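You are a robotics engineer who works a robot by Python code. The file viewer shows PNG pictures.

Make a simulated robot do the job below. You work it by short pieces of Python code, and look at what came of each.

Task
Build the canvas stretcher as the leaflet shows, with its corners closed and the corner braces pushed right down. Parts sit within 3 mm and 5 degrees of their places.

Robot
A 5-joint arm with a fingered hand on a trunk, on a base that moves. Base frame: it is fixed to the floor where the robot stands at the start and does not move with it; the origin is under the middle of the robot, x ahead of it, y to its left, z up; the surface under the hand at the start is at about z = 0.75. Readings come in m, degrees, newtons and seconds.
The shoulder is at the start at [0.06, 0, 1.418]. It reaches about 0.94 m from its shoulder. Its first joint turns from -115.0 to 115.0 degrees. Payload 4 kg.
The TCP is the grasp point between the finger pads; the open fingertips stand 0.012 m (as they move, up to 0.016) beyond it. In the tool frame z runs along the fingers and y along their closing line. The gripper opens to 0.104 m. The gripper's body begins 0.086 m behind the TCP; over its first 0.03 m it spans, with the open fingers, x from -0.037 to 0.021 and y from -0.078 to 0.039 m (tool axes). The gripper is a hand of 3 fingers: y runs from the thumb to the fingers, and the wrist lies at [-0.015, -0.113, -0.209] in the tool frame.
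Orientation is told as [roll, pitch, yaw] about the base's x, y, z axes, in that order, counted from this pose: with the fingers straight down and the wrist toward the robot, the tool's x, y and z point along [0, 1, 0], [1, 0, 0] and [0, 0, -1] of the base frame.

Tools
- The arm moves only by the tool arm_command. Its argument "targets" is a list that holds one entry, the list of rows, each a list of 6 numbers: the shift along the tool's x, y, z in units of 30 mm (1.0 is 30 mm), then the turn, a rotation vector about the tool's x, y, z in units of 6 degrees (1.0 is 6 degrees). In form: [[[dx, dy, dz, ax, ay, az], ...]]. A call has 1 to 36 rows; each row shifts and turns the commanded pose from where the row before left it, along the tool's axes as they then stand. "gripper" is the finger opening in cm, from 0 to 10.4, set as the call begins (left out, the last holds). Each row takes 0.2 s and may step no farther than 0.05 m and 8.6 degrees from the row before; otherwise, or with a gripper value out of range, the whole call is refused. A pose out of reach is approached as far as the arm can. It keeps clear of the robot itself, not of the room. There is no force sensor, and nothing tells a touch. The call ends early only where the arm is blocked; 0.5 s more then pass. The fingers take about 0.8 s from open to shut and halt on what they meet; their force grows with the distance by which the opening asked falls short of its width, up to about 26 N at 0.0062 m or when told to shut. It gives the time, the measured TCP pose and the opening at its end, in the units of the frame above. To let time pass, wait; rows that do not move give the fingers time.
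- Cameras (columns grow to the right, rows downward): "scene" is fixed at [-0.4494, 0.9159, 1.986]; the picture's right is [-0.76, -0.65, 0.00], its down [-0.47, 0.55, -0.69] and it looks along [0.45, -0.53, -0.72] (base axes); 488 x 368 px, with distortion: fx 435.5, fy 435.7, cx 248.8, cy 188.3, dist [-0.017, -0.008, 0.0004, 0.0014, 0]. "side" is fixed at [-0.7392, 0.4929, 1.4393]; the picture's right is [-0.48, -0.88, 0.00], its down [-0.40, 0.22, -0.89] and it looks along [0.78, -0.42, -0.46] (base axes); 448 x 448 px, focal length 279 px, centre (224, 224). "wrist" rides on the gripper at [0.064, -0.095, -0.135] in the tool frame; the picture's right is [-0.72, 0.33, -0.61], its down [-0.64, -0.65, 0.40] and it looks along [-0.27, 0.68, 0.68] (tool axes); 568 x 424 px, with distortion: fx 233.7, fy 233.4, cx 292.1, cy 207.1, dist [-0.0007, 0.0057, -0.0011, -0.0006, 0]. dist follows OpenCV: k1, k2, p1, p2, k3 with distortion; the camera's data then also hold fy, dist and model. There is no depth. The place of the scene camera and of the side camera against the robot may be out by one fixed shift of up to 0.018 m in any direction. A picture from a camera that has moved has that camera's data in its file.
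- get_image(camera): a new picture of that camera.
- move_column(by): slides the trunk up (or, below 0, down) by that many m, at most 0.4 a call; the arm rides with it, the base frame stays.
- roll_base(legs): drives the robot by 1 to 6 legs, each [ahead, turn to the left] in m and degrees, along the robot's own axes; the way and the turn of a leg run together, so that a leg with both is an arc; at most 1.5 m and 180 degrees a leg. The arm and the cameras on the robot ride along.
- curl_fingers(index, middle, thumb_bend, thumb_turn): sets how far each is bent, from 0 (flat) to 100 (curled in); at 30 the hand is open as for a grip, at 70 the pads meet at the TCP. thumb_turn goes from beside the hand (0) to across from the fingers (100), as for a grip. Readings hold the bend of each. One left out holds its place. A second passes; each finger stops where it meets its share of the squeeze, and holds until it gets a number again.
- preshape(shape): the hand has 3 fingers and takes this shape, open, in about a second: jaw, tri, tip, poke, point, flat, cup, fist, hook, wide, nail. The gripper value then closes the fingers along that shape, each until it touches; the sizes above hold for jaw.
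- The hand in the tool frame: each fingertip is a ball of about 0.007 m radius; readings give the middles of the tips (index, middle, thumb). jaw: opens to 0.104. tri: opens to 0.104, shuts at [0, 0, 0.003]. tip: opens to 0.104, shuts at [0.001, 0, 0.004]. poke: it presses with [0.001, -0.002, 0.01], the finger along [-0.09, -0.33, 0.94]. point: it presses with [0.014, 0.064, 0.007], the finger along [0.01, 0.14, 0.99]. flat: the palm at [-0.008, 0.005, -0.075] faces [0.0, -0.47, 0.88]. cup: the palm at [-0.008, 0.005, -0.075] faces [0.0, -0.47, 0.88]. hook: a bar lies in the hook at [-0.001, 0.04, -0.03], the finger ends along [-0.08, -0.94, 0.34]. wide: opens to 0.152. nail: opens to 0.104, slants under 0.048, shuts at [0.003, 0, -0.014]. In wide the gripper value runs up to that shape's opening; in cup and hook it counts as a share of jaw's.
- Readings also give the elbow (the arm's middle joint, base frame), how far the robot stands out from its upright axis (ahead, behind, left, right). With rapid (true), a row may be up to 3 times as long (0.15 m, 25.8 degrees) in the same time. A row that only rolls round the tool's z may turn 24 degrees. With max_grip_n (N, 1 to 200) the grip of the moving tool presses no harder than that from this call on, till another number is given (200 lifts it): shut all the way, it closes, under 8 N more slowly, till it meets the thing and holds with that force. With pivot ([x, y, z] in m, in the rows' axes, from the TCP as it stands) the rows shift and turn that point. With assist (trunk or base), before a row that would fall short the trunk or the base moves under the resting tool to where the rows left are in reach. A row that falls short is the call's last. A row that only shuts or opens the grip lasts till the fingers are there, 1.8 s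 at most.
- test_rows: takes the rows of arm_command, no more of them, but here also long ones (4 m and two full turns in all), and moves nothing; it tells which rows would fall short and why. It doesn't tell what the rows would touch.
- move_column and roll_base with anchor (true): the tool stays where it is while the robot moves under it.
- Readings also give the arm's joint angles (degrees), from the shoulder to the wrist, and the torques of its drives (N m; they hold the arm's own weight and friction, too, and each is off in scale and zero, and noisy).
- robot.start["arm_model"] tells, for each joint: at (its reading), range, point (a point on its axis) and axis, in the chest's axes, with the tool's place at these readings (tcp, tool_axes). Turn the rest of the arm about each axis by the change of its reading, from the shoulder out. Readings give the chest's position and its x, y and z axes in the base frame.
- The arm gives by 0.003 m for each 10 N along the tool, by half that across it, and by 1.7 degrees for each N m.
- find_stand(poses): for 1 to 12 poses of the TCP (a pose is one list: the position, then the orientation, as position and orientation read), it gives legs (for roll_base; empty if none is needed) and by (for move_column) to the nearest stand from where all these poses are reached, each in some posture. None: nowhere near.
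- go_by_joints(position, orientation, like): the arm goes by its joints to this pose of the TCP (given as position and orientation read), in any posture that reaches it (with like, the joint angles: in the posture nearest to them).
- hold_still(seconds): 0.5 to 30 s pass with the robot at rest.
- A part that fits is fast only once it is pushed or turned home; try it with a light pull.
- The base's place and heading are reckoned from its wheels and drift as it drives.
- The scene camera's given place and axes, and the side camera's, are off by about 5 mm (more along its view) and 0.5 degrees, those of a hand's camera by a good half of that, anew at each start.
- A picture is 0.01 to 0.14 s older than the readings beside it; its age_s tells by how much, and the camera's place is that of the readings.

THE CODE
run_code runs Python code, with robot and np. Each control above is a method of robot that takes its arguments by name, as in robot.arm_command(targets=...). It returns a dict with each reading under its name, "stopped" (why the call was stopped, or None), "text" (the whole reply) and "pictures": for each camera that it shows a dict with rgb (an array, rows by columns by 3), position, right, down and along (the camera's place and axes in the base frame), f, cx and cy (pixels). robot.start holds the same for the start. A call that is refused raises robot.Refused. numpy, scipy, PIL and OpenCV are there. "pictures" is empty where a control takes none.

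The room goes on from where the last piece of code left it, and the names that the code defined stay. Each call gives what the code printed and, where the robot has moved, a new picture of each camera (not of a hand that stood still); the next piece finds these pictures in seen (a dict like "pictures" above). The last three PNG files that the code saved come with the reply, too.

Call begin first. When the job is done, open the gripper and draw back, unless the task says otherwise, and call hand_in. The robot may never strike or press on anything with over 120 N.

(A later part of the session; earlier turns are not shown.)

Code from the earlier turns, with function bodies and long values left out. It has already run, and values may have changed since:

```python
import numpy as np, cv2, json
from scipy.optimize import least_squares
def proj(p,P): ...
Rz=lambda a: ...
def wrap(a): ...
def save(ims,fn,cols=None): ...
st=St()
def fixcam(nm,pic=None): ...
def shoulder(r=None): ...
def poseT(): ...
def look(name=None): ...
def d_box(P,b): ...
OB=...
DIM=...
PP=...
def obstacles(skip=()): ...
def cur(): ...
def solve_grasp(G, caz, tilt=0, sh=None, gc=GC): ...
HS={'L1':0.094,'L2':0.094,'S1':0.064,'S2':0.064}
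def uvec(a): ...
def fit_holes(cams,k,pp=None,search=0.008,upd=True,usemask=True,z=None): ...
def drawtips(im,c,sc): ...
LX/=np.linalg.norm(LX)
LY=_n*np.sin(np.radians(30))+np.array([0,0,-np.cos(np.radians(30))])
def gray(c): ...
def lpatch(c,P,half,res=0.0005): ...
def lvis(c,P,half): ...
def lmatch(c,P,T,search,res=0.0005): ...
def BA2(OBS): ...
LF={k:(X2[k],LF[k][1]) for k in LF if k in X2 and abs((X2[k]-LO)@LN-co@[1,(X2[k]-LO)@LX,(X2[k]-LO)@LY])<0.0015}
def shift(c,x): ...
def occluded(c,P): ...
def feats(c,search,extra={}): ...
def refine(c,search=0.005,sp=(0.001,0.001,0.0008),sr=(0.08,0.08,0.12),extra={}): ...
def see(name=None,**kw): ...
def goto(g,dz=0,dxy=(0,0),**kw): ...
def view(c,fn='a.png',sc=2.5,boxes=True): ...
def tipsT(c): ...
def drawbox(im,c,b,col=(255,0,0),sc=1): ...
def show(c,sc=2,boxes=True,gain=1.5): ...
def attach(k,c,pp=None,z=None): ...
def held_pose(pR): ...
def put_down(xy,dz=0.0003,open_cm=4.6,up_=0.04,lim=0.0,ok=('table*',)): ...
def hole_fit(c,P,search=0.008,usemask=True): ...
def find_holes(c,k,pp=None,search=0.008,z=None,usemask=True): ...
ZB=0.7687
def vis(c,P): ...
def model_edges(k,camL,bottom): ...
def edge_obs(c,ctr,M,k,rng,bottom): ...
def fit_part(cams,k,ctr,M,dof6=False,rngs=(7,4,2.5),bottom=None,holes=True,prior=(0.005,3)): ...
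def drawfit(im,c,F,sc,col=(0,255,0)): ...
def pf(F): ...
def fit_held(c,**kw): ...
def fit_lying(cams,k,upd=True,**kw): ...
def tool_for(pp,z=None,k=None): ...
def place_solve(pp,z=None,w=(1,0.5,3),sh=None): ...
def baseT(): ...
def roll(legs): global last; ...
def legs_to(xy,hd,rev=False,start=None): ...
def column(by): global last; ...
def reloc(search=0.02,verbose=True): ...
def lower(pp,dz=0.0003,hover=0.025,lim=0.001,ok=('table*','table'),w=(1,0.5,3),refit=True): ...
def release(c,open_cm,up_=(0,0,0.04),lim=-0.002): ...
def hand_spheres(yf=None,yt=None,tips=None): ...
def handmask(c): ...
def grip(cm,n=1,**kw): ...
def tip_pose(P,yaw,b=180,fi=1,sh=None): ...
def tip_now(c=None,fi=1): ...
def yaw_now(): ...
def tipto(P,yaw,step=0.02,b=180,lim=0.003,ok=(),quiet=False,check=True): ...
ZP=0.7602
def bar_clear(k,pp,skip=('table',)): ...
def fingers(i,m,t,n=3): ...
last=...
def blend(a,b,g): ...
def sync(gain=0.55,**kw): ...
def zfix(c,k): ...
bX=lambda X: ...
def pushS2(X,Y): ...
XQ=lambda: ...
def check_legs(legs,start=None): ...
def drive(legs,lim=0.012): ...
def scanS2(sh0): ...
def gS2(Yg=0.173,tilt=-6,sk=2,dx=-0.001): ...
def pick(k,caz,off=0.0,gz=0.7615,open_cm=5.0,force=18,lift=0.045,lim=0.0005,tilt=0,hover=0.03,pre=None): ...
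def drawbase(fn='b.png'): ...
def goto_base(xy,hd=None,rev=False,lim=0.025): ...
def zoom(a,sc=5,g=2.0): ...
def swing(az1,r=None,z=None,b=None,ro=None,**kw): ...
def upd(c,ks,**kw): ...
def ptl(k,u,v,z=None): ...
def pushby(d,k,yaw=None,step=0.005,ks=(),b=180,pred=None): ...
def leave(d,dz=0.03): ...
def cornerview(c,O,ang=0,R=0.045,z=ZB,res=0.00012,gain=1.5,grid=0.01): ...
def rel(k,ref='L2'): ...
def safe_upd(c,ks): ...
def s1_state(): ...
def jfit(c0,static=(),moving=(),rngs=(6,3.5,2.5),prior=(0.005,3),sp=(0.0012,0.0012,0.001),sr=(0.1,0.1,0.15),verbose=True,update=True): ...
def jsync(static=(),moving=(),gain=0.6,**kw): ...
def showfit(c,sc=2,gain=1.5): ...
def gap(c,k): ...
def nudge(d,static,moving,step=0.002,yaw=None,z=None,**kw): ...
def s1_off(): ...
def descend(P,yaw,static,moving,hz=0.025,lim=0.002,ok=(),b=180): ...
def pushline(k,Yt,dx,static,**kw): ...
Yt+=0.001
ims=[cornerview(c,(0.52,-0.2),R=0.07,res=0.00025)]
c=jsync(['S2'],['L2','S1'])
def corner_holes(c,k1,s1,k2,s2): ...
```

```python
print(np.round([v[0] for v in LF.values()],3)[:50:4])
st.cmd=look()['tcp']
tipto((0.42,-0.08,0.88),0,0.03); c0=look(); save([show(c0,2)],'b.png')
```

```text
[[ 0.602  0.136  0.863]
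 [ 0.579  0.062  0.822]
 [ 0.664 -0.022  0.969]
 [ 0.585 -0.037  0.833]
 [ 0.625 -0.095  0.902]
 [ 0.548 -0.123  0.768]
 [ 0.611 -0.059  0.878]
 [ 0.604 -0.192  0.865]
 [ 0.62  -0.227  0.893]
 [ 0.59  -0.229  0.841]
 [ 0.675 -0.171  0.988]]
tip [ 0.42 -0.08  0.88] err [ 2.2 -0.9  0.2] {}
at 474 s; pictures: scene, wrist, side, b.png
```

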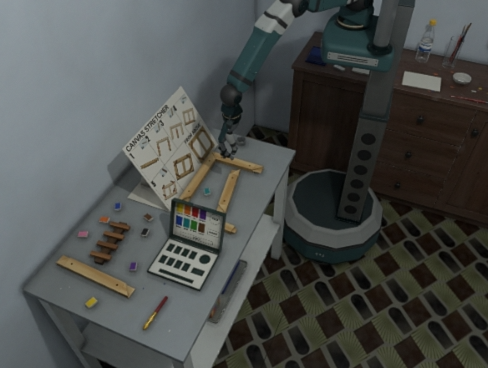

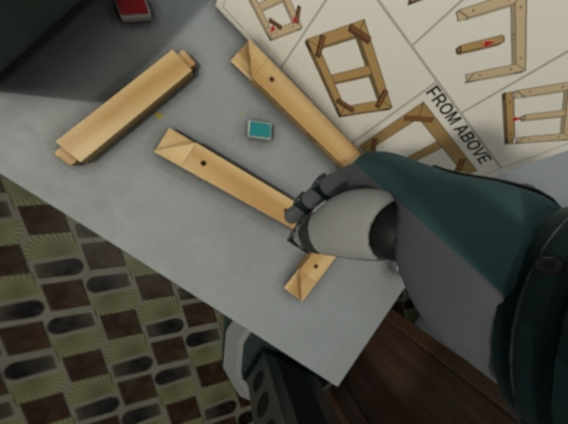

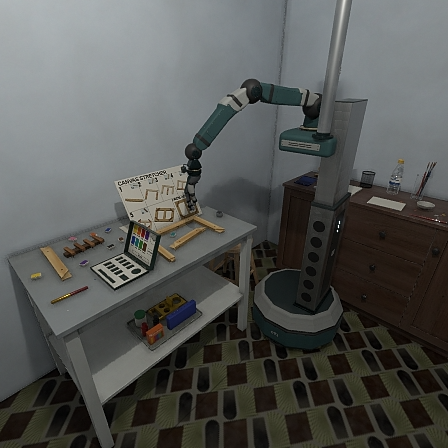

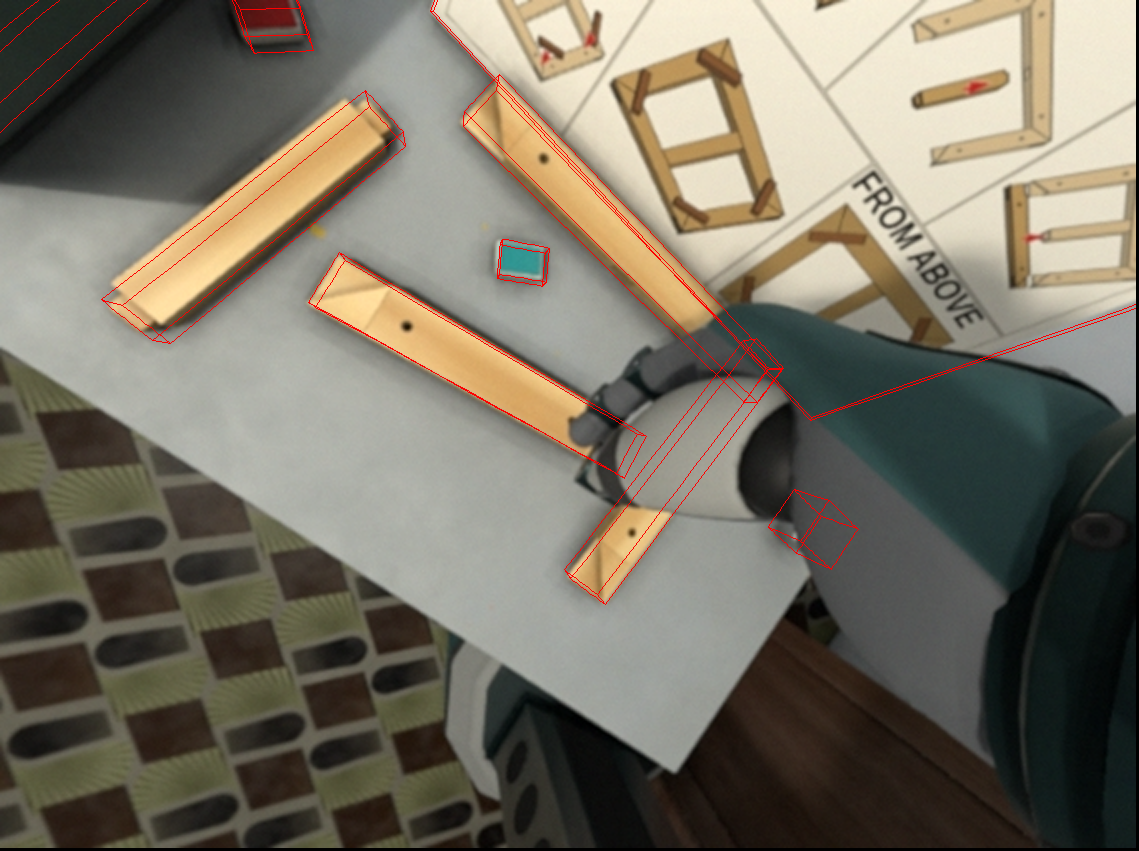

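```python
def noLF(f,*a,**k):
    global LF
    keep=LF; LF={}
    try: return f(*a,**k)
    finally: LF=keep
def releaf(cams,apply=True):
    global LX,LY
    O=[]
    for c in cams:
        for k,(P,T) in LF.items():
            uv=lmatch(c,P,T,0.01)
            if uv is not None: O.append((c,P,uv))
    C0=np.array([0.541,-0.058,0])
    mv=lambda P,x:C0+(P-C0)@Rz(np.degrees(x[2])).T+[x[0],x[1],0]
    f=lambda x:np.concatenate([proj(c,[mv(P,x)])[0]-uv for c,P,uv in O])/0.2
    sol=least_squares(f,np.zeros(3),loss='soft_l1',x_scale=0.001); x=sol.x
    print('leaflet moved mm',np.round(x[:2]*1000,2),'deg %.2f'%np.degrees(x[2]),'n',len(O),'med px %.2f'%(np.median(np.abs(sol.fun))*0.2))
    if apply:
        R=Rz(np.degrees(x[2]))
        for k,(P,T) in list(LF.items()): LF[k]=(mv(P,x),T)
        LX=R@LX; LY=R@LY
        for k in OB:
            if k in('leaf','plate') or k.startswith('gus'): OB[k]=(mv(OB[k][0],x),R@OB[k][1],OB[k][2])
        st.leaf=getattr(st,'leaf',np.zeros(3))+x
    return x
ca=noLF(jfit,c0,['S2'],['CB','L2'])
tipto((0.40,-0.17,0.87),-20,0.03); cb=noLF(jfit,look(),['S2'],['CB','L2','S1'])
releaf([ca],False); releaf([cb],False); releaf([ca,cb])
c=jsync(['S2'],['CB','L2','S1']); s1_state(); save([showfit(c)],'b.png')
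```

```text
cam [ 0.8 -1.4 -0.1] lm 3 | S2 n87 h1 m0.22; CB n94 h0 m0.07 (0.3723 0.1344 -4.71); L2 n100 h1 m0.10 (0.5246 -0.0561 91.15);
tip [ 0.4  -0.17  0.87] err [ 3.4  0.3 -0.3] {}
cam [-0.4 -0.6  0.3] lm 3 | S2 n118 h2 m0.21; CB n47 h0 m0.05 (0.3715 0.1347 -4.64); L2 n137 h2 m0.11 (0.5251 -0.0558 91.46); S1 n72 h1 m0.12 (0.4268 -0.1881 -0.39);
leaflet moved mm [ 3.8  -1.32] deg 0.49 n 14 med px 0.04
leaflet moved mm [ 4.33 -1.15] deg 0.62 n 7 med px 0.08
leaflet moved mm [ 3.85 -1.4 ] deg 0.65 n 21 med px 0.12
cam [-0.4 -0.8  0.3] lm 9 | S2 n118 h2 m0.22; CB n47 h0 m0.04 (0.3718 0.1347 -4.73); L2 n137 h2 m0.11 (0.5250 -0.0560 91.37); S1 n72 h1 m0.10 (0.4266 -0.1882 -0.41);
S1 rel: to go -0.4 mm; outward offset far 1.0 near -5.4 mm; ang -1.78
at 475 s; pictures: scene, wrist, side, b.png
```

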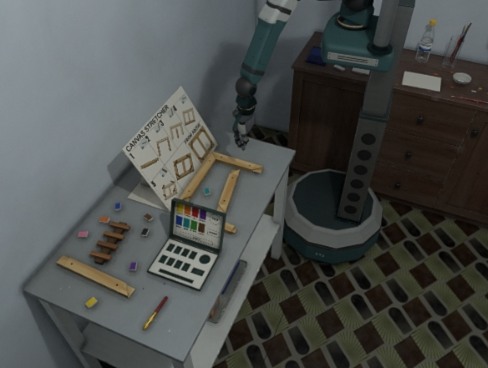

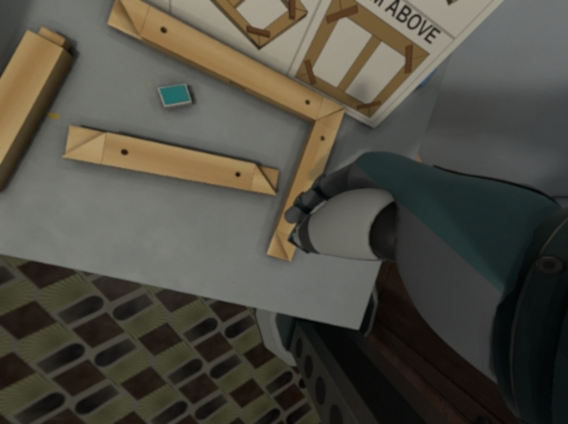

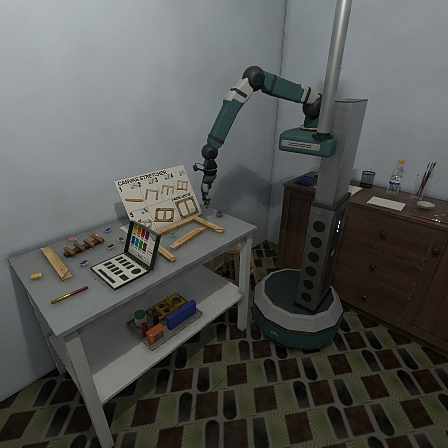

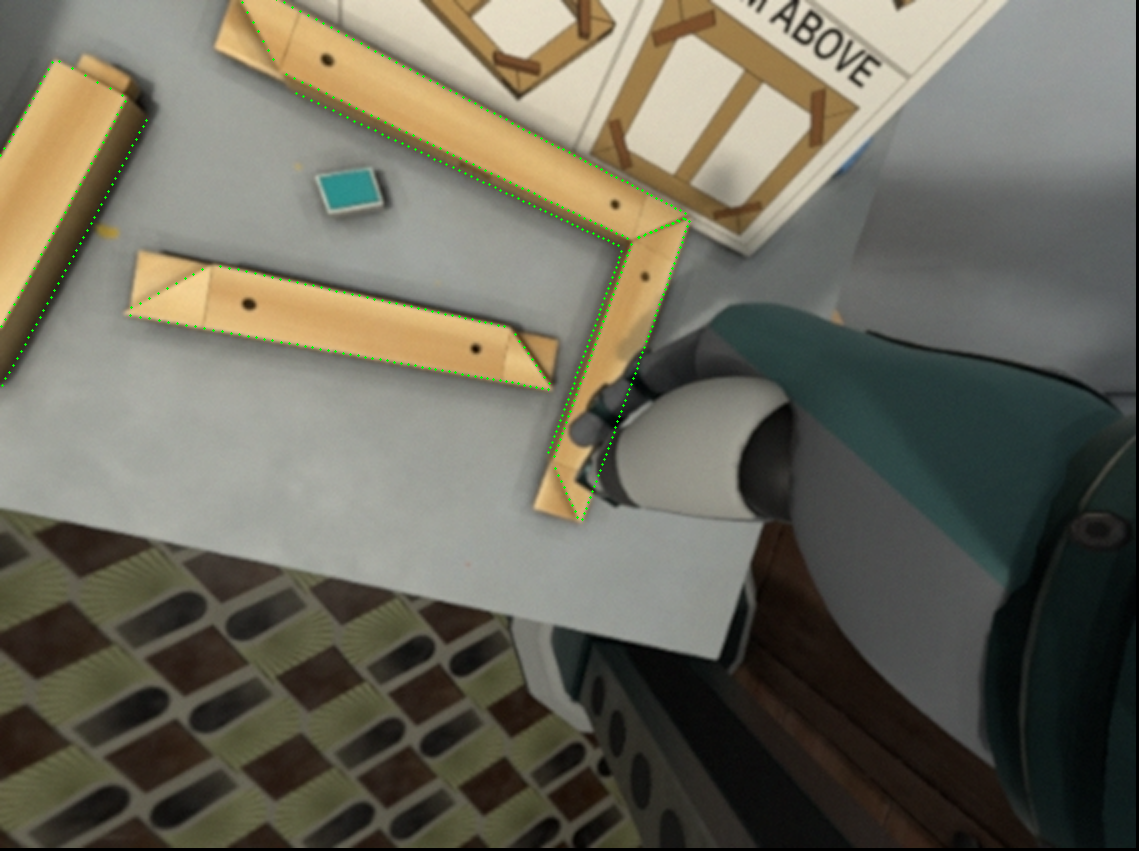

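```python
def jsync(static=(),moving=(),gain=0.6,**kw):
    c0=look(); c=jfit(c0,static,moving,**kw); t=c['tcp']
    if np.abs(c['dx'][:3]).max()>0.0042: print('  !! large camera correction, ignored for the command'); t=c0['tcp']; c['bad']=True
    d=(t[0]-st.cmd[0])*1000
    if np.linalg.norm(d)>5: gain=max(gain,0.8)
    st.cmd=blend(st.cmd,t,gain); c['err']=d; return c
C2={'S1':0.067**2,'S2':0.067**2,'L1':0.083**2,'L2':0.083**2,'CB':0.05**2}
def predict(pp,r,d,c2):
    # r: contact point in the part frame, d: its displacement in the part frame (sticking)
    x,y=r; den=c2+x*x+y*y; vx=((c2+x*x)*d[0]+x*y*d[1])/den; vy=(x*y*d[0]+(c2+y*y)*d[1])/den; w=(x*vy-y*vx)/c2
    v=Rz(pp[2]+np.degrees(w)/2)@[vx,vy,0]; return [pp[0]+v[0],pp[1]+v[1],pp[2]+np.degrees(w)]
def sidepush(k,u,sg,d,static,yaw=None,rc=0.0065,**kw):
    # push on the face v=sg*w/2 at u, by d along its normal
    w=DIM[k][1]/2; old=list(PP[k]); new=old
    for _ in range(4): new=predict(new,(u,sg*w),(0,-sg*d/4),C2[k])
    PP[k]=new; P=ptl(k,u,sg*(w+rc)); 
    tipto(P,yaw_now() if yaw is None else yaw,0.005,b=cur()[1],check=False,quiet=True); c=jsync(static,[k],**kw)
    print('   pred',np.round(new,4),'tip in part',gap(c,k),'bend',last['bend'][1]); return c
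def partgap(k,others):
    l,w,h=DIM[k]; P=np.array([ptl(k,u,v,0.758) for u in np.linspace(-l/2,l/2,25) for v in(-w/2,w/2)]); ob=obstacles(); return {o:round(float(d_box(P,ob[o]).min()),4) for o in others}
ST=['L2','CB','S1']
c=descend(ptl('S2',0.072,0.031),-10,ST,['S2'])
for i in range(4):
    c=sidepush('S2',0.072,1,0.006 if i==0 else 0.012,ST,-10); print(partgap('S2',['S1','CB','teal']))
save([showfit(c)],'b.png')
```

```text
cam [ 0.7 -1.6 -0.2] lm 6 | L2 n112 h2 m0.18; CB n31 h0 m0.11; S1 n45 h1 m0.08; S2 n80 h1 m0.17 (0.3859 -0.0322 -79.44);
tip at [ 0.4294 -0.0968  0.7596] [71.5 30.9  8.9]
cam [ 1.2 -1.3 -1.1] lm 6 | L2 n115 h1 m0.13; CB n26 h0 m0.08; S1 n48 h1 m0.10; S2 n78 h1 m0.20 (0.3827 -0.0332 -82.01);
   pred [  0.383   -0.0319 -81.9205] tip in part [71.2 24.4  9.7] bend 15.0
{'S1': 0.0154, 'CB': 0.0304, 'teal': 0.0469}
cam [ 0.6 -1.1  1.1] lm 6 | L2 n107 h1 m0.12; CB n20 h0 m0.11; S1 n46 h0 m0.11; S2 n78 h1 m0.21 (0.3765 -0.0341 -86.76);
   pred [  0.3768  -0.0322 -86.9633] tip in part [70.1 24.1  8.4] bend 15.0
{'S1': 0.0148, 'CB': 0.0315, 'teal': 0.0497}
cam [-0.4 -1.  -0. ] lm 5 | L2 n97 h1 m0.12; CB n19 h0 m0.13; S1 n45 h0 m0.12; S2 n79 h1 m0.29 (0.3709 -0.0347 -91.06);
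   pred [  0.3707  -0.0326 -91.7136] tip in part [69.7 24.2 10.1] bend 15.0
{'S1': 0.0149, 'CB': 0.033, 'teal': 0.052}
cam [ 0.7 -1.   0.2] lm 5 | L2 n90 h1 m0.16; CB n16 h0 m0.16; S1 n48 h1 m0.11; S2 n80 h1 m0.25 (0.3649 -0.0352 -95.87);
   pred [  0.3652  -0.0328 -96.0079] tip in part [70.7 24.1  9.9] bend 15.0
{'S1': 0.0134, 'CB': 0.0346, 'teal': 0.0538}
at 484 s; pictures: scene, wrist, side, b.png
```

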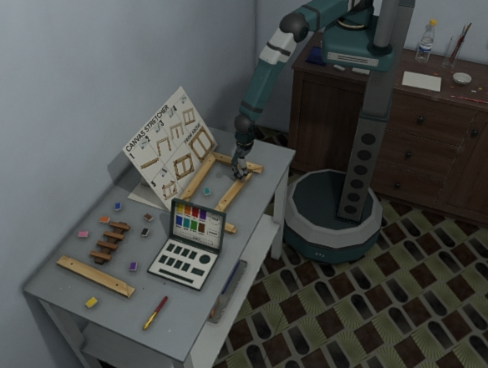

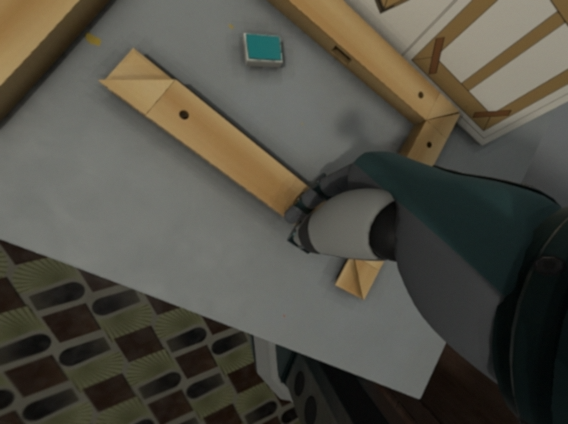

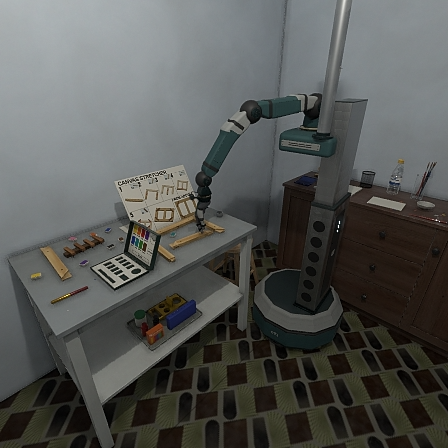

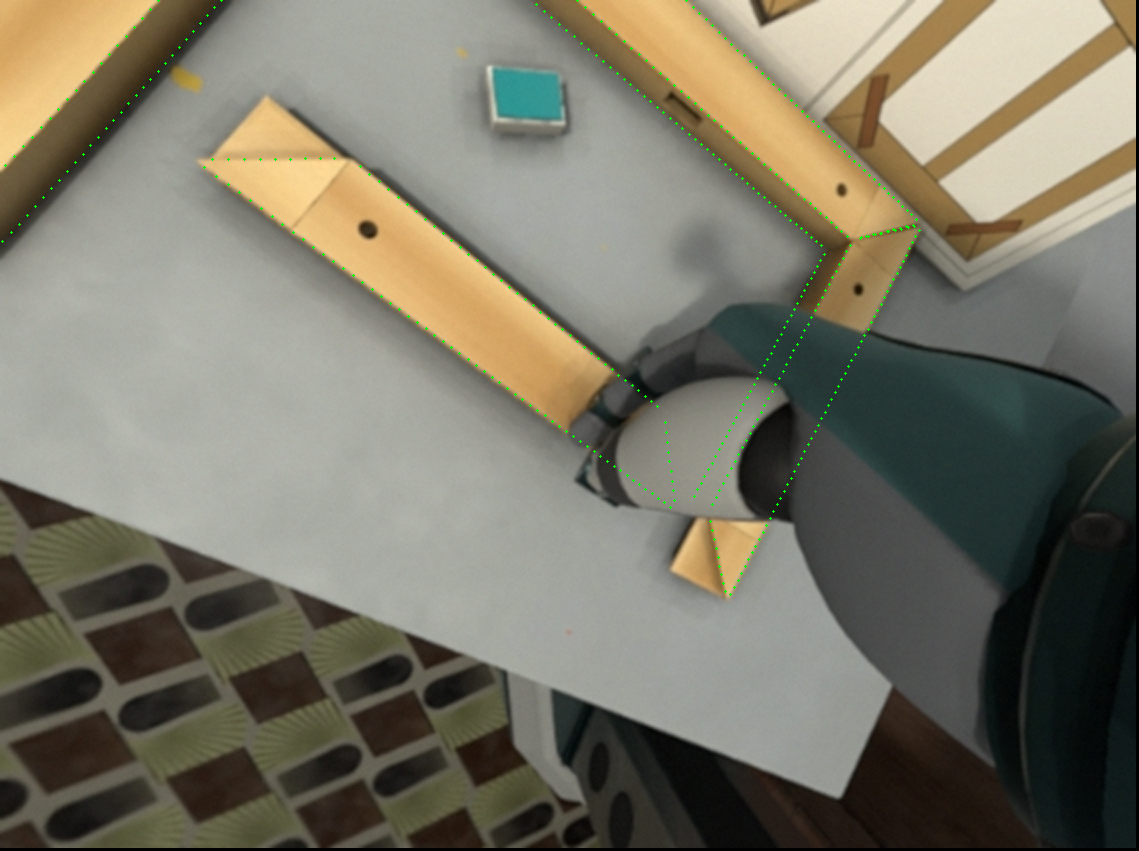

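```python
def sidepush(k,u,sg,d,static,yaw=None,rc=0.0063,du=0,**kw):
    w=DIM[k][1]/2; old=list(PP[k]); new=old
    for _ in range(4): new=predict(new,(u,sg*w),(du/4,-sg*d/4),C2[k])
    PP[k]=new; P=ptl(k,u,sg*(w+rc)); 
    tipto(P,yaw_now() if yaw is None else yaw,0.005,b=cur()[1],check=False,quiet=True); c=jsync(static,[k],**kw)
    e=np.array(PP[k])-new; print('   now',np.round(PP[k],4),'vs pred',np.round(e*[1000,1000,1],1),'tip in part',gap(c,k),'bend',last['bend'][1])
    if c['fit'][k]['med']>0.4 or c.get('bad') or np.abs(e[:2]).max()>0.006: raise RuntimeError('look!')
    return c
for i in range(11):
    c=sidepush('S2',0.072,1,0.013,ST,-10,du=-0.004,verbose=False); g_=partgap('S2',['S1','CB','teal']); print(g_)
    if min(g_.values())<0.012 or PP['S2'][2]<-150: break
save([showfit(c)],'b.png')
```

```text
now [   0.358    -0.0339 -101.1865] vs pred [-1.  -5.1 -0.4] tip in part [67.5 23.8  8.1] bend 15.0
{'S1': 0.0146, 'CB': 0.0329, 'teal': 0.0553}
   now [   0.3523   -0.0325 -106.2571] vs pred [-0.4 -5.7 -0.1] tip in part [65.8 23.9 10. ] bend 15.0
{'S1': 0.0168, 'CB': 0.0321, 'teal': 0.0555}
   now [   0.3451   -0.0308 -110.8629] vs pred [-2.6 -5.7  0.3] tip in part [65.7 23.5 10.2] bend 15.0
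{'S1': 0.0201, 'CB': 0.0319, 'teal': 0.0573}
   now [   0.3395   -0.029  -115.0811] vs pred [-1.6 -5.9  0.7] tip in part [65.3 23.5  8. ] bend 15.0
{'S1': 0.0241, 'CB': 0.032, 'teal': 0.0574}
   now [   0.3327   -0.0261 -120.4271] vs pred [-3.4 -5.2 -0.4] tip in part [65.  23.5 10.5] bend 15.0
{'S1': 0.0363, 'CB': 0.0325, 'teal': 0.057}
   now [   0.3269   -0.0232 -125.3058] vs pred [-3.1 -5.5  0.1] tip in part [66.9 23.3  8.6] bend 15.0
{'S1': 0.0512, 'CB': 0.0336, 'teal': 0.0558}
   now [   0.3219   -0.0198 -129.9319] vs pred [-3.  -5.2  0.3] tip in part [66.1 23.4 11. ] bend 15.0
{'S1': 0.0665, 'CB': 0.0347, 'teal': 0.0537}
   now [   0.3167   -0.016  -134.6351] vs pred [-3.9 -4.8  0.2] tip in part [66.2 23.4 10.4] bend 15.0
{'S1': 0.0828, 'CB': 0.0361, 'teal': 0.0516}
   now [   0.3119   -0.0114 -139.4474] vs pred [-4.2 -4.2  0.1] tip in part [65.6 23.2  8.8] bend 15.0
{'S1': 0.0987, 'CB': 0.0377, 'teal': 0.049}
   now [   0.3073   -0.0069 -144.369 ] vs pred [-4.8 -4.2  0. ] tip in part [66.3 23.1  9.3] bend 15.0
{'S1': 0.1138, 'CB': 0.04, 'teal': 0.0452}
   now [   0.304    -0.0022 -148.7435] vs pred [-4.3 -4.1  0.6] tip in part [66.2 22.9  8.3] bend 15.0
{'S1': 0.1264, 'CB': 0.042, 'teal': 0.0419}
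at 495 s; pictures: scene, wrist, side, b.png
```

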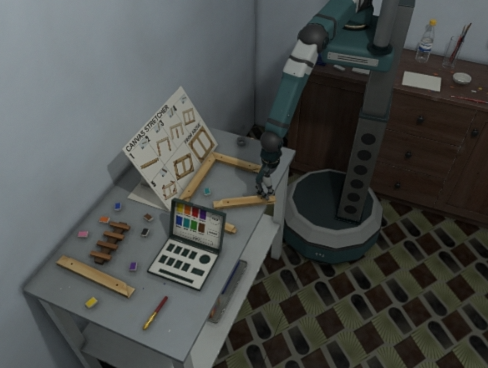

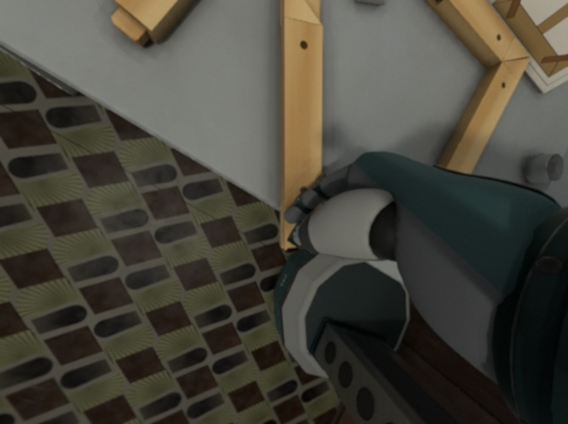

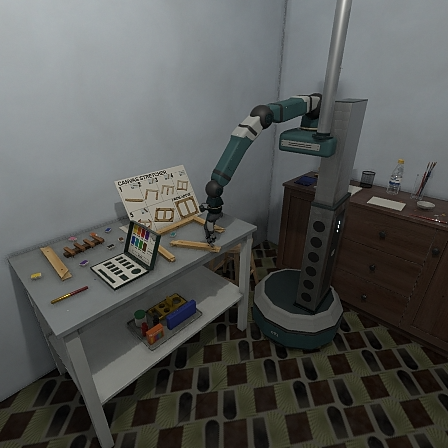

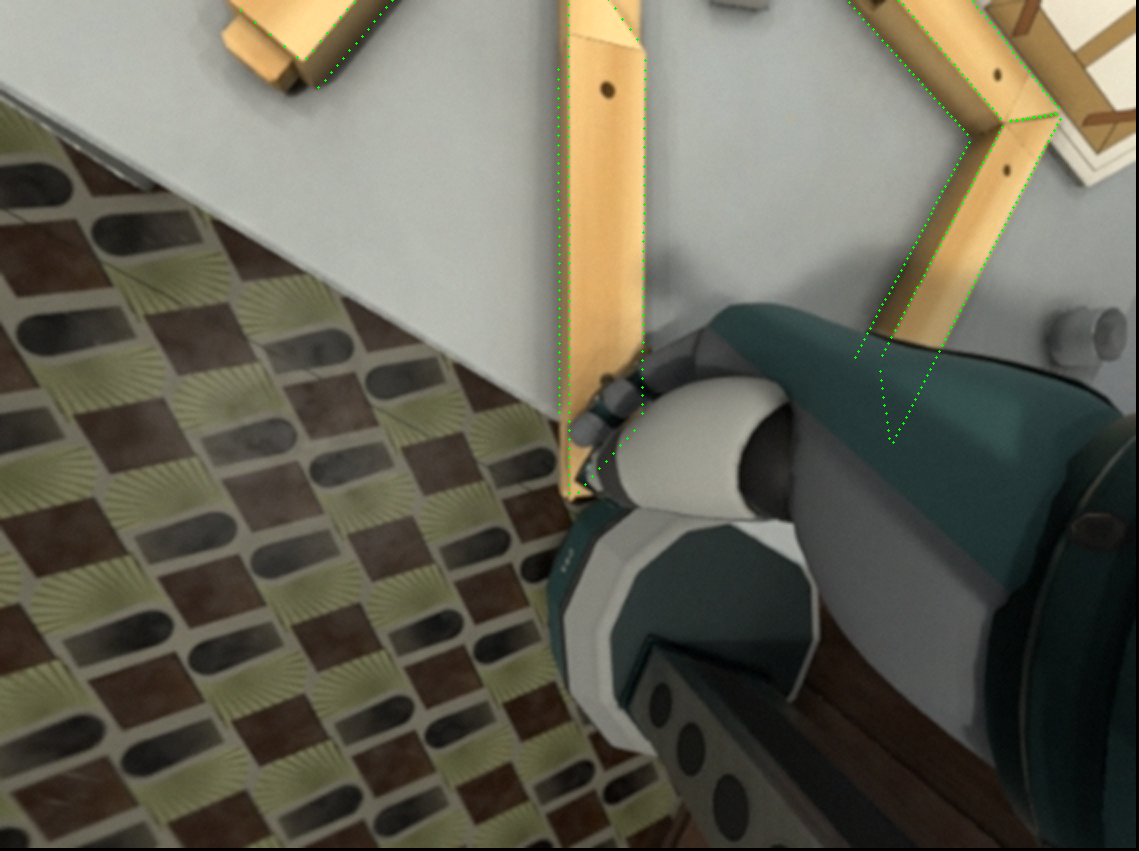

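```python
def endpush(k,sg,d,static,yaw=None,v=0,rc=0.0082,dv=0,step=0.005,**kw):
    # push on the end u=sg*l/2, by d along the axis
    l=DIM[k][0]/2; P=ptl(k,sg*(l+rc-d),v+dv); o=ptl(k,-sg*d,0); new=[o[0],o[1],PP[k][2]]; PP[k]=list(new)
    tipto(P,yaw_now() if yaw is None else yaw,step,b=cur()[1],check=False,quiet=True); c=jsync(static,[k],**kw)
    e=np.array(PP[k])-new; print('   now',np.round(PP[k],4),'vs pred',np.round(e*[1000,1000,1],1),'tip in part',gap(c,k),'bend',last['bend'][1])
    if c['fit'][k]['med']>0.4 or c.get('bad') or np.abs(e[:2]).max()>0.006: raise RuntimeError('look!')
    return c
leave(0.005*uvec(PP['S2'][2]+90),0.025)
c=descend(ptl('S2',0.134,0),10,ST,['S2'])
for d in(0.008,0.014,0.014):
    c=endpush('S2',1,d,ST,10); print(partgap('S2',['CB','teal']))
save([showfit(c)],'b.png')
```

```text
cam [ 0.6 -0.1 -0.1] lm 0 | L2 n69 h1 m0.16; CB n0 h0 m9.00; S1 n79 h1 m0.04; S2 n79 h1 m0.04 (0.3048 -0.0023 -148.80);
tip at [ 0.1894 -0.0721  0.7609] [134.9  -0.1  10.2]
cam [ 1.3 -0.6 -0.5] lm 1 | L2 n78 h1 m0.19; CB n0 h0 m9.00; S1 n74 h1 m0.06; S2 n81 h2 m0.05 (0.3098 0.0013 -148.69);
   now [   0.3098    0.0013 -148.69  ] vs pred [-1.8 -0.6  0.1] tip in part [126.6   0.6   9.4] bend 16.0
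{'CB': 0.0379, 'teal': 0.0415}
cam [ 1.  -0.7  0.9] lm 1 | L2 n84 h1 m0.19; CB n0 h0 m9.00; S1 n68 h1 m0.08; S2 n81 h2 m0.05 (0.3195 0.0071 -148.71);
   now [   0.3195    0.0071 -148.7074] vs pred [-2.2 -1.4 -0. ] tip in part [126.6   1.4   8.9] bend 16.0
{'CB': 0.0313, 'teal': 0.0407}
cam [ 1.7  0.1 -0.3] lm 2 | L2 n92 h1 m0.20; CB n0 h0 m9.00; S1 n58 h1 m0.06; S2 n81 h2 m0.05 (0.3317 0.0141 -148.58);
   now [   0.3317    0.0141 -148.5783] vs pred [ 0.2 -0.3  0.1] tip in part [127.4   0.2  10. ] bend 15.0
{'CB': 0.0232, 'teal': 0.0401}
at 503 s; pictures: scene, wrist, side, b.png
```

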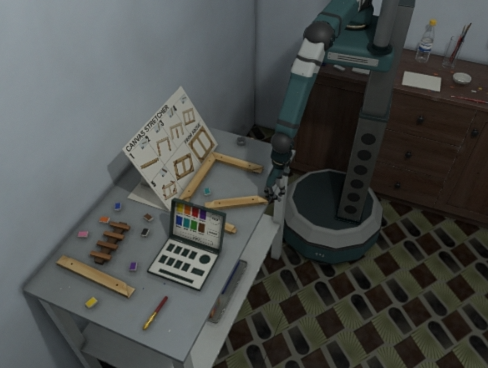

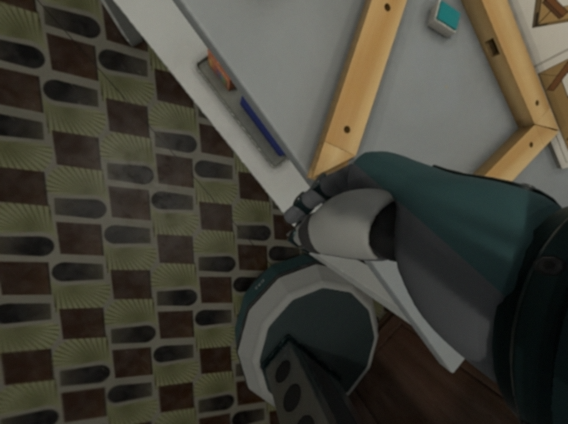

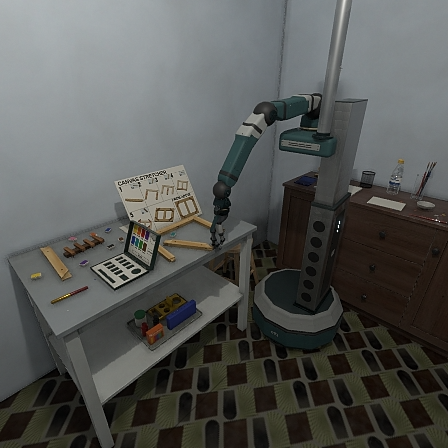

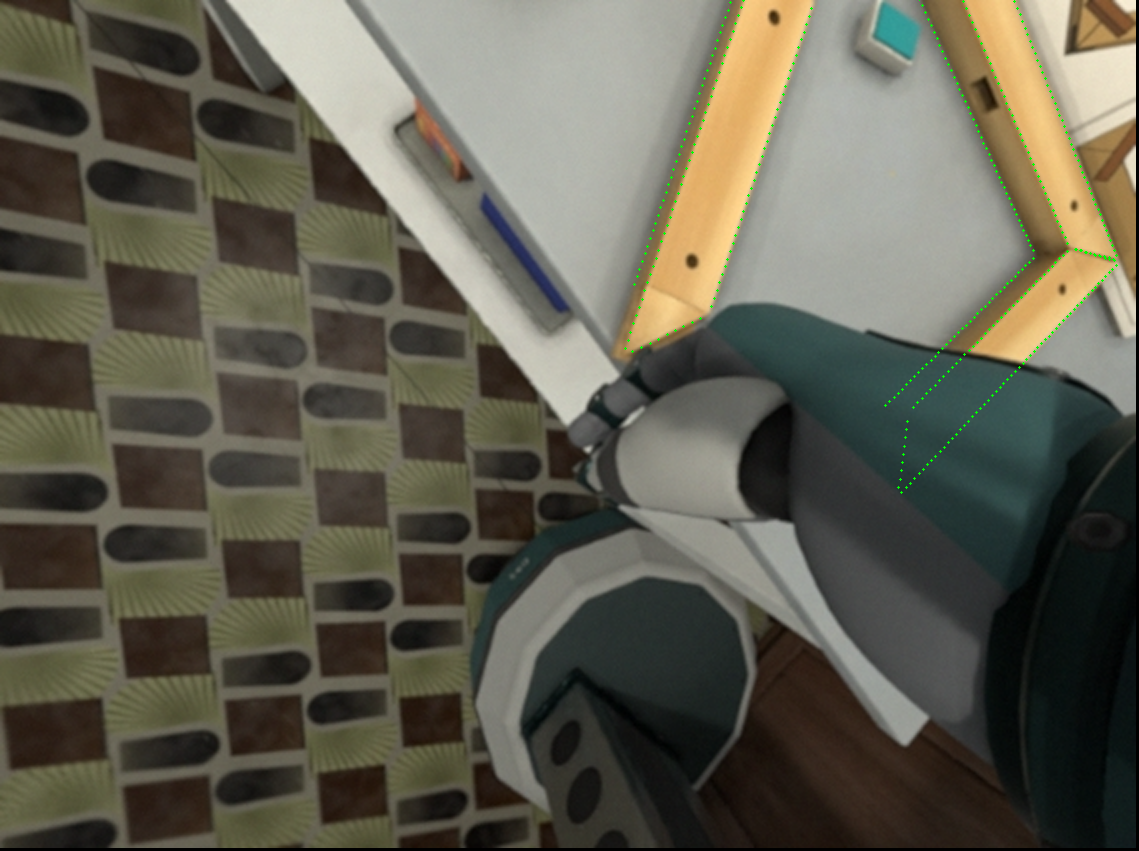

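```python
def sidepush(k,u,sg,d,static,yaw=None,rc=0.0057,**kw):
    w=DIM[k][1]/2; new=list(PP[k]); yaw=yaw_now() if yaw is None else yaw; b=cur()[1]
    x,y,a=PP[k]; t=Rz(a).T@(tip_now()-[x,y,0])
    if abs(t[0]-u)>0.005:
        tipto(ptl(k,t[0],sg*(w+rc+0.004)),yaw,0.004,b=b,check=False,quiet=True); tipto(ptl(k,u,sg*(w+rc+0.004)),yaw,0.01,b=b,check=False,quiet=True); jsync(static,[k],verbose=False)
    for _ in range(4): new=predict(new,(u,0),(0,-sg*d/4),C2[k])
    PP[k]=new; P=ptl(k,u,sg*(w+rc))
    tipto(P,yaw,0.005 if d>0.005 else 0.002,b=b,check=False,quiet=True); c=jsync(static,[k],**kw)
    e=np.array(PP[k])-new; print('   now',np.round(PP[k],4),'vs pred',np.round(e*[1000,1000,1],1),'tip in part',gap(c,k),'bend',last['bend'][1])
    if c['fit'][k]['med']>0.4 or c.get('bad') or np.abs(e[:2]).max()>0.006: raise RuntimeError('look!')
    return c
def fpose(dx,dy,da,ref='L2'):
    X,Y,A=PP[ref]; p=np.array([X,Y,0])+Rz(A-90)@[dx,dy,0]; return [p[0],p[1],wrap(A-90+da)]
def line_err(k,tg):
    # lateral shift (along the part's +v) and turn (rad) that bring it onto the line
    x,y,a=PP[k]; n=uvec(tg[2]+90)[:2]; da=np.radians(wrap(tg[2]-a)); e=(np.array(tg[:2])-[x,y])@n
    f=da/np.sin(da) if abs(da)>1e-3 else 1
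    return e*f,da
def plan_side(k,tg,umax):
    dv,da=line_err(k,tg); sg=-1 if dv>0 else 1; u=float(np.clip(C2[k]*da/dv,-umax,umax)); return u,sg,abs(dv+u*da),dv,da
leave(0.005*uvec(PP['S2'][2]),0.025)
tg=fpose(0,0.1325,180); u,sg,D,dv,da=plan_side('S2',tg,0.075); print(u,sg,D)
c=descend(ptl('S2',u,0.031),-10,ST,['S2'])
for i in range(14):
    u,sg,D,dv,da=plan_side('S2',tg,0.075); print('u %.4f D %.4f dv %.4f da %.2f'%(u,D,dv,np.degrees(da)),partgap('S2',['CB','teal']))
    if sg!=1 or D<0.004: break
    c=sidepush('S2',u,1,min(0.012 if i else 0.005,D*0.6),ST,-10,verbose=False)
save([showfit(c)],'b.png')
```

```text
0.03888815100949178 1 0.08092848998072966
cam [ 0.1 -1.5  0.3] lm 6 | L2 n95 h1 m0.24; CB n53 h0 m0.11; S1 n50 h1 m0.09; S2 n98 h1 m0.09 (0.3327 0.0156 -147.93);
tip at [ 0.3146 -0.0323  0.761 ] [40.8 31.  10.3]
u 0.0407 D 0.0809 dv -0.0591 da -30.70 {'CB': 0.0207, 'teal': 0.0422}
   now [   0.3308    0.0185 -149.7498] vs pred [ 0.  -0.2  0.1] tip in part [40.8 23.4  9. ] bend 15.0
u 0.0406 D 0.0762 dv -0.0557 da -28.88 {'CB': 0.0207, 'teal': 0.042}
   now [   0.3267    0.0248 -154.3899] vs pred [-0.  -1.4 -0.1] tip in part [41.  23.3  8.9] bend 15.0
u 0.0392 D 0.0650 dv -0.0484 da -24.24 {'CB': 0.0221, 'teal': 0.0397}
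Traceback (most recent call last):
  File "code102", line 28, in <module>
    c=sidepush('S2',u,1,min(0.012 if i else 0.005,D*0.6),ST,-10,verbose=False)
  File "code102", line 9, in sidepush
    tipto(P,yaw,0.005 if d>0.005 else 0.002,b=b,check=False,quiet=True); c=jsync(static,[k],**kw)
    ~~~~~^^^^^^^^^^^^^^^^^^^^^^^^^^^^^^^^^^^^^^^^^^^^^^^^^^^^^^^^^^^^^^
  File "code39", line 17, in tipto
    if not qok(g['q'],-1): raise ValueError('joint limit %s'%g['q'])
                           ^^^^^^^^^^^^^^^^^^^^^^^^^^^^^^^^^^^^^^^^^
ValueError: joint limit None
at 511 s; pictures: scene, wrist, side
```

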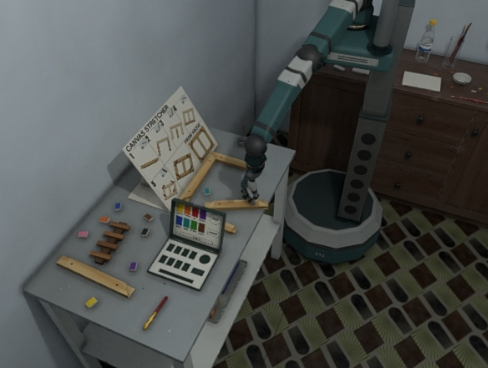

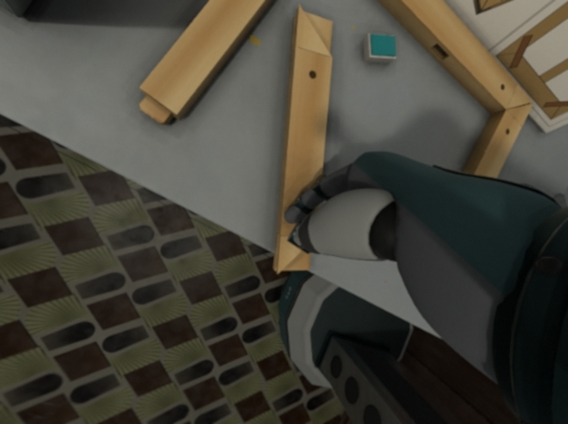

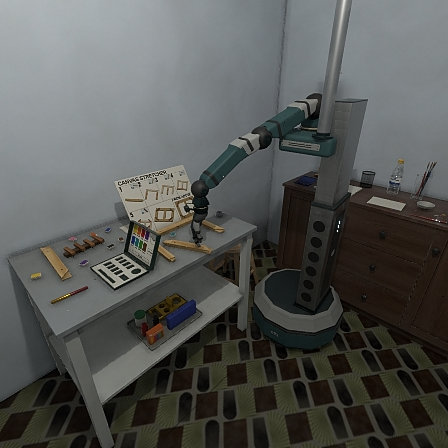

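```python
PP['S2']=[0.3267,0.0248,-154.39]
leave(0.005*uvec(PP['S2'][2]+90),0.06)
sh=shoulder()
for zs in(1.2,1.13):
    for P in((0.28,0.052,ZP),(0.185,0.07,ZP),(0.29,0.072,ZP),(0.40,0.104,ZP)):
        for yaw,b in((-10,180),(0,170),(30,180),(30,170),(60,170)):
            g=tip_pose(P,yaw,b,sh=np.r_[sh[:2],zs]); print(zs,P,yaw,b,None if g['q'] is None else np.round(g['q'][[0,1,3,5,6]]))
```

```text
1.2 (0.28, 0.052, 0.7602) -10 180 None
1.2 (0.28, 0.052, 0.7602) 0 170 [-74.  77.  53.  40.  79.]
1.2 (0.28, 0.052, 0.7602) 30 180 [-73.  86.  33.  61.  49.]
1.2 (0.28, 0.052, 0.7602) 30 170 [-73.  75.  59.  36.  49.]
1.2 (0.28, 0.052, 0.7602) 60 170 [-71.  74.  62.  35.  17.]
1.2 (0.185, 0.07, 0.7602) -10 180 None
1.2 (0.185, 0.07, 0.7602) 0 170 [-82.  79.  50.  41.  87.]
1.2 (0.185, 0.07, 0.7602) 30 180 [-81.  89.  27.  64.  57.]
1.2 (0.185, 0.07, 0.7602) 30 170 [-81.  76.  57.  38.  57.]
1.2 (0.185, 0.07, 0.7602) 60 170 [-80.  74.  60.  36.  26.]
1.2 (0.29, 0.072, 0.7602) -10 180 None
1.2 (0.29, 0.072, 0.7602) 0 170 [-73.  83.  42.  46.  79.]
1.2 (0.29, 0.072, 0.7602) 30 180 None
1.2 (0.29, 0.072, 0.7602) 30 170 [-72.  79.  49.  42.  48.]
1.2 (0.29, 0.072, 0.7602) 60 170 [-71.  78.  52.  40.  17.]
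1.2 (0.4, 0.104, 0.7602) -10 180 None
1.2 (0.4, 0.104, 0.7602) 0 170 None
1.2 (0.4, 0.104, 0.7602) 30 180 None
1.2 (0.4, 0.104, 0.7602) 30 170 None
1.2 (0.4, 0.104, 0.7602) 60 170 None
1.13 (0.28, 0.052, 0.7602) -10 180 [-74.  85.  25.  71.  89.]
1.13 (0.28, 0.052, 0.7602) 0 170 [-74.  68.  59.  43.  79.]
1.13 (0.28, 0.052, 0.7602) 30 180 [-73.  76.  42.  62.  49.]
1.13 (0.28, 0.052, 0.7602) 30 170 [-73.  66.  64.  40.  49.]
1.13 (0.28, 0.052, 0.7602) 60 170 [-71.  65.  67.  38.  17.]
1.13 (0.185, 0.07, 0.7602) -10 180 None
1.13 (0.185, 0.07, 0.7602) 0 170 [-82.  69.  56.  44.  87.]
1.13 (0.185, 0.07, 0.7602) 30 180 [-81.  78.  39.  64.  57.]
1.13 (0.185, 0.07, 0.7602) 30 170 [-81.  67.  62.  41.  57.]
1.13 (0.185, 0.07, 0.7602) 60 170 [-80.  65.  66.  39.  26.]
1.13 (0.29, 0.072, 0.7602) -10 180 None
1.13 (0.29, 0.072, 0.7602) 0 170 [-73.  73.  49.  48.  79.]
1.13 (0.29, 0.072, 0.7602) 30 180 [-72.  86.  22.  72.  48.]
1.13 (0.29, 0.072, 0.7602) 30 170 [-72.  70.  56.  44.  48.]
1.13 (0.29, 0.072, 0.7602) 60 170 [-71.  69.  59.  43.  17.]
1.13 (0.4, 0.104, 0.7602) -10 180 None
1.13 (0.4, 0.104, 0.7602) 0 170 None
1.13 (0.4, 0.104, 0.7602) 30 180 None
1.13 (0.4, 0.104, 0.7602) 30 170 None
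1.13 (0.4, 0.104, 0.7602) 60 170 None
at 512 s; pictures: scene, wrist, side
```

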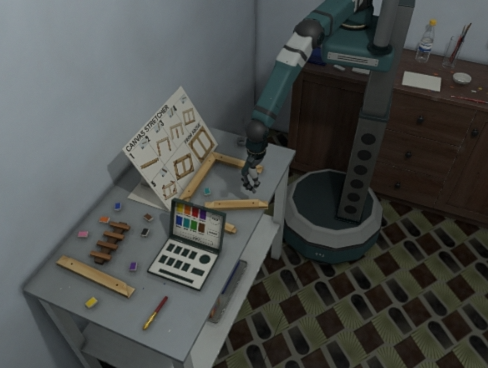

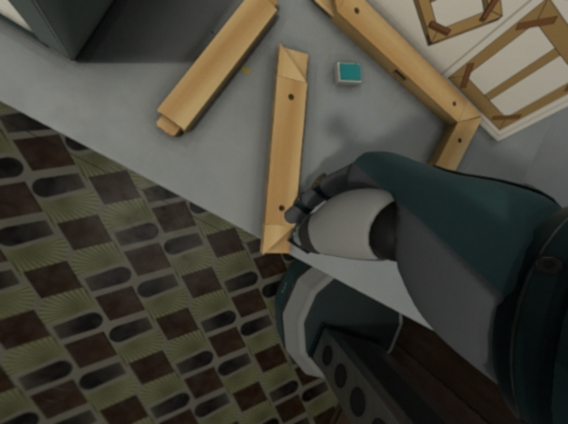

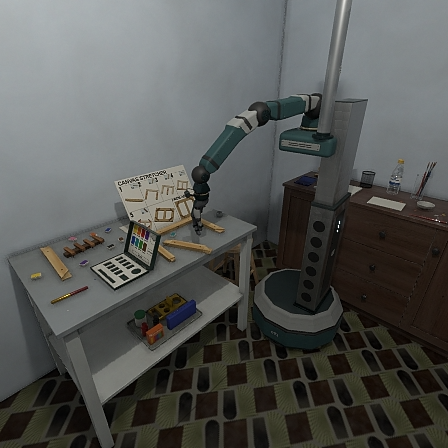

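```python
sh=shoulder()
for zs in(1.17,1.1,1.05):
  for dxs in(0,-0.06):
    for off in(0,-0.02):
        G=ptl('CB',off,0,0.7615); s_=np.array([sh[0]+dxs,sh[1]-0.006*(dxs<0),zs])
        try:
            g=solve_grasp(G,PP['CB'][2]+90,0,s_); print(zs,dxs,off,'b %.1f ro %.1f az %.1f'%(g['b'],g['ro'],g['az']),None if g['q'] is None else np.round(g['q'][[0,1,3,5,6]]))
        except Exception as e: print(zs,dxs,off,e)
```

```text
1.17 0 0 b 141.7 ro -17.3 az 71.5 None
1.17 0 -0.02 b 142.0 ro -15.7 az 72.8 None
1.17 -0.06 0 b 140.9 ro -22.0 az 67.9 None
1.17 -0.06 -0.02 b 141.2 ro -20.3 az 69.2 None
1.1 0 0 b 141.7 ro -17.3 az 71.5 [-66.  88.  24.  30. -17.]
1.1 0 -0.02 b 142.0 ro -15.7 az 72.8 [-67.  86.  29.  27. -16.]
1.1 -0.06 0 b 140.9 ro -22.0 az 67.9 None
1.1 -0.06 -0.02 b 141.2 ro -20.3 az 69.2 None
1.05 0 0 b 141.7 ro -17.3 az 71.5 [-66.  80.  33.  29. -17.]
1.05 0 -0.02 b 142.0 ro -15.7 az 72.8 [-67.  78.  36.  28. -16.]
1.05 -0.06 0 b 140.9 ro -22.0 az 67.9 None
1.05 -0.06 -0.02 b 141.2 ro -20.3 az 69.2 None
at 512 s; pictures: none, as the robot has not moved
```

```python
tipto((0.30,-0.07,0.85),10,0.03,b=175)
last=robot.move_column(by=-0.15,anchor=True); print(last['stopped'],last['chest position']); st.chs=[]; st.cmd=look()['tcp']; print(tip_now())
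cs=fixcam('scene'); cd=fixcam('side'); save([zoom(cs['rgb'][0:200,230:460],4,1.6),zoom(cd['rgb'][70:270,180:410],4,1.6)],'b.png')
```

```text
tip [ 0.3  -0.07  0.85] err [-2.8  0.6 -0.5] {}
None [0.2588, -0.5789, 1.3367]
[ 0.2969 -0.0686  0.8488]
at 514 s; pictures: scene, wrist, side, b.png
```

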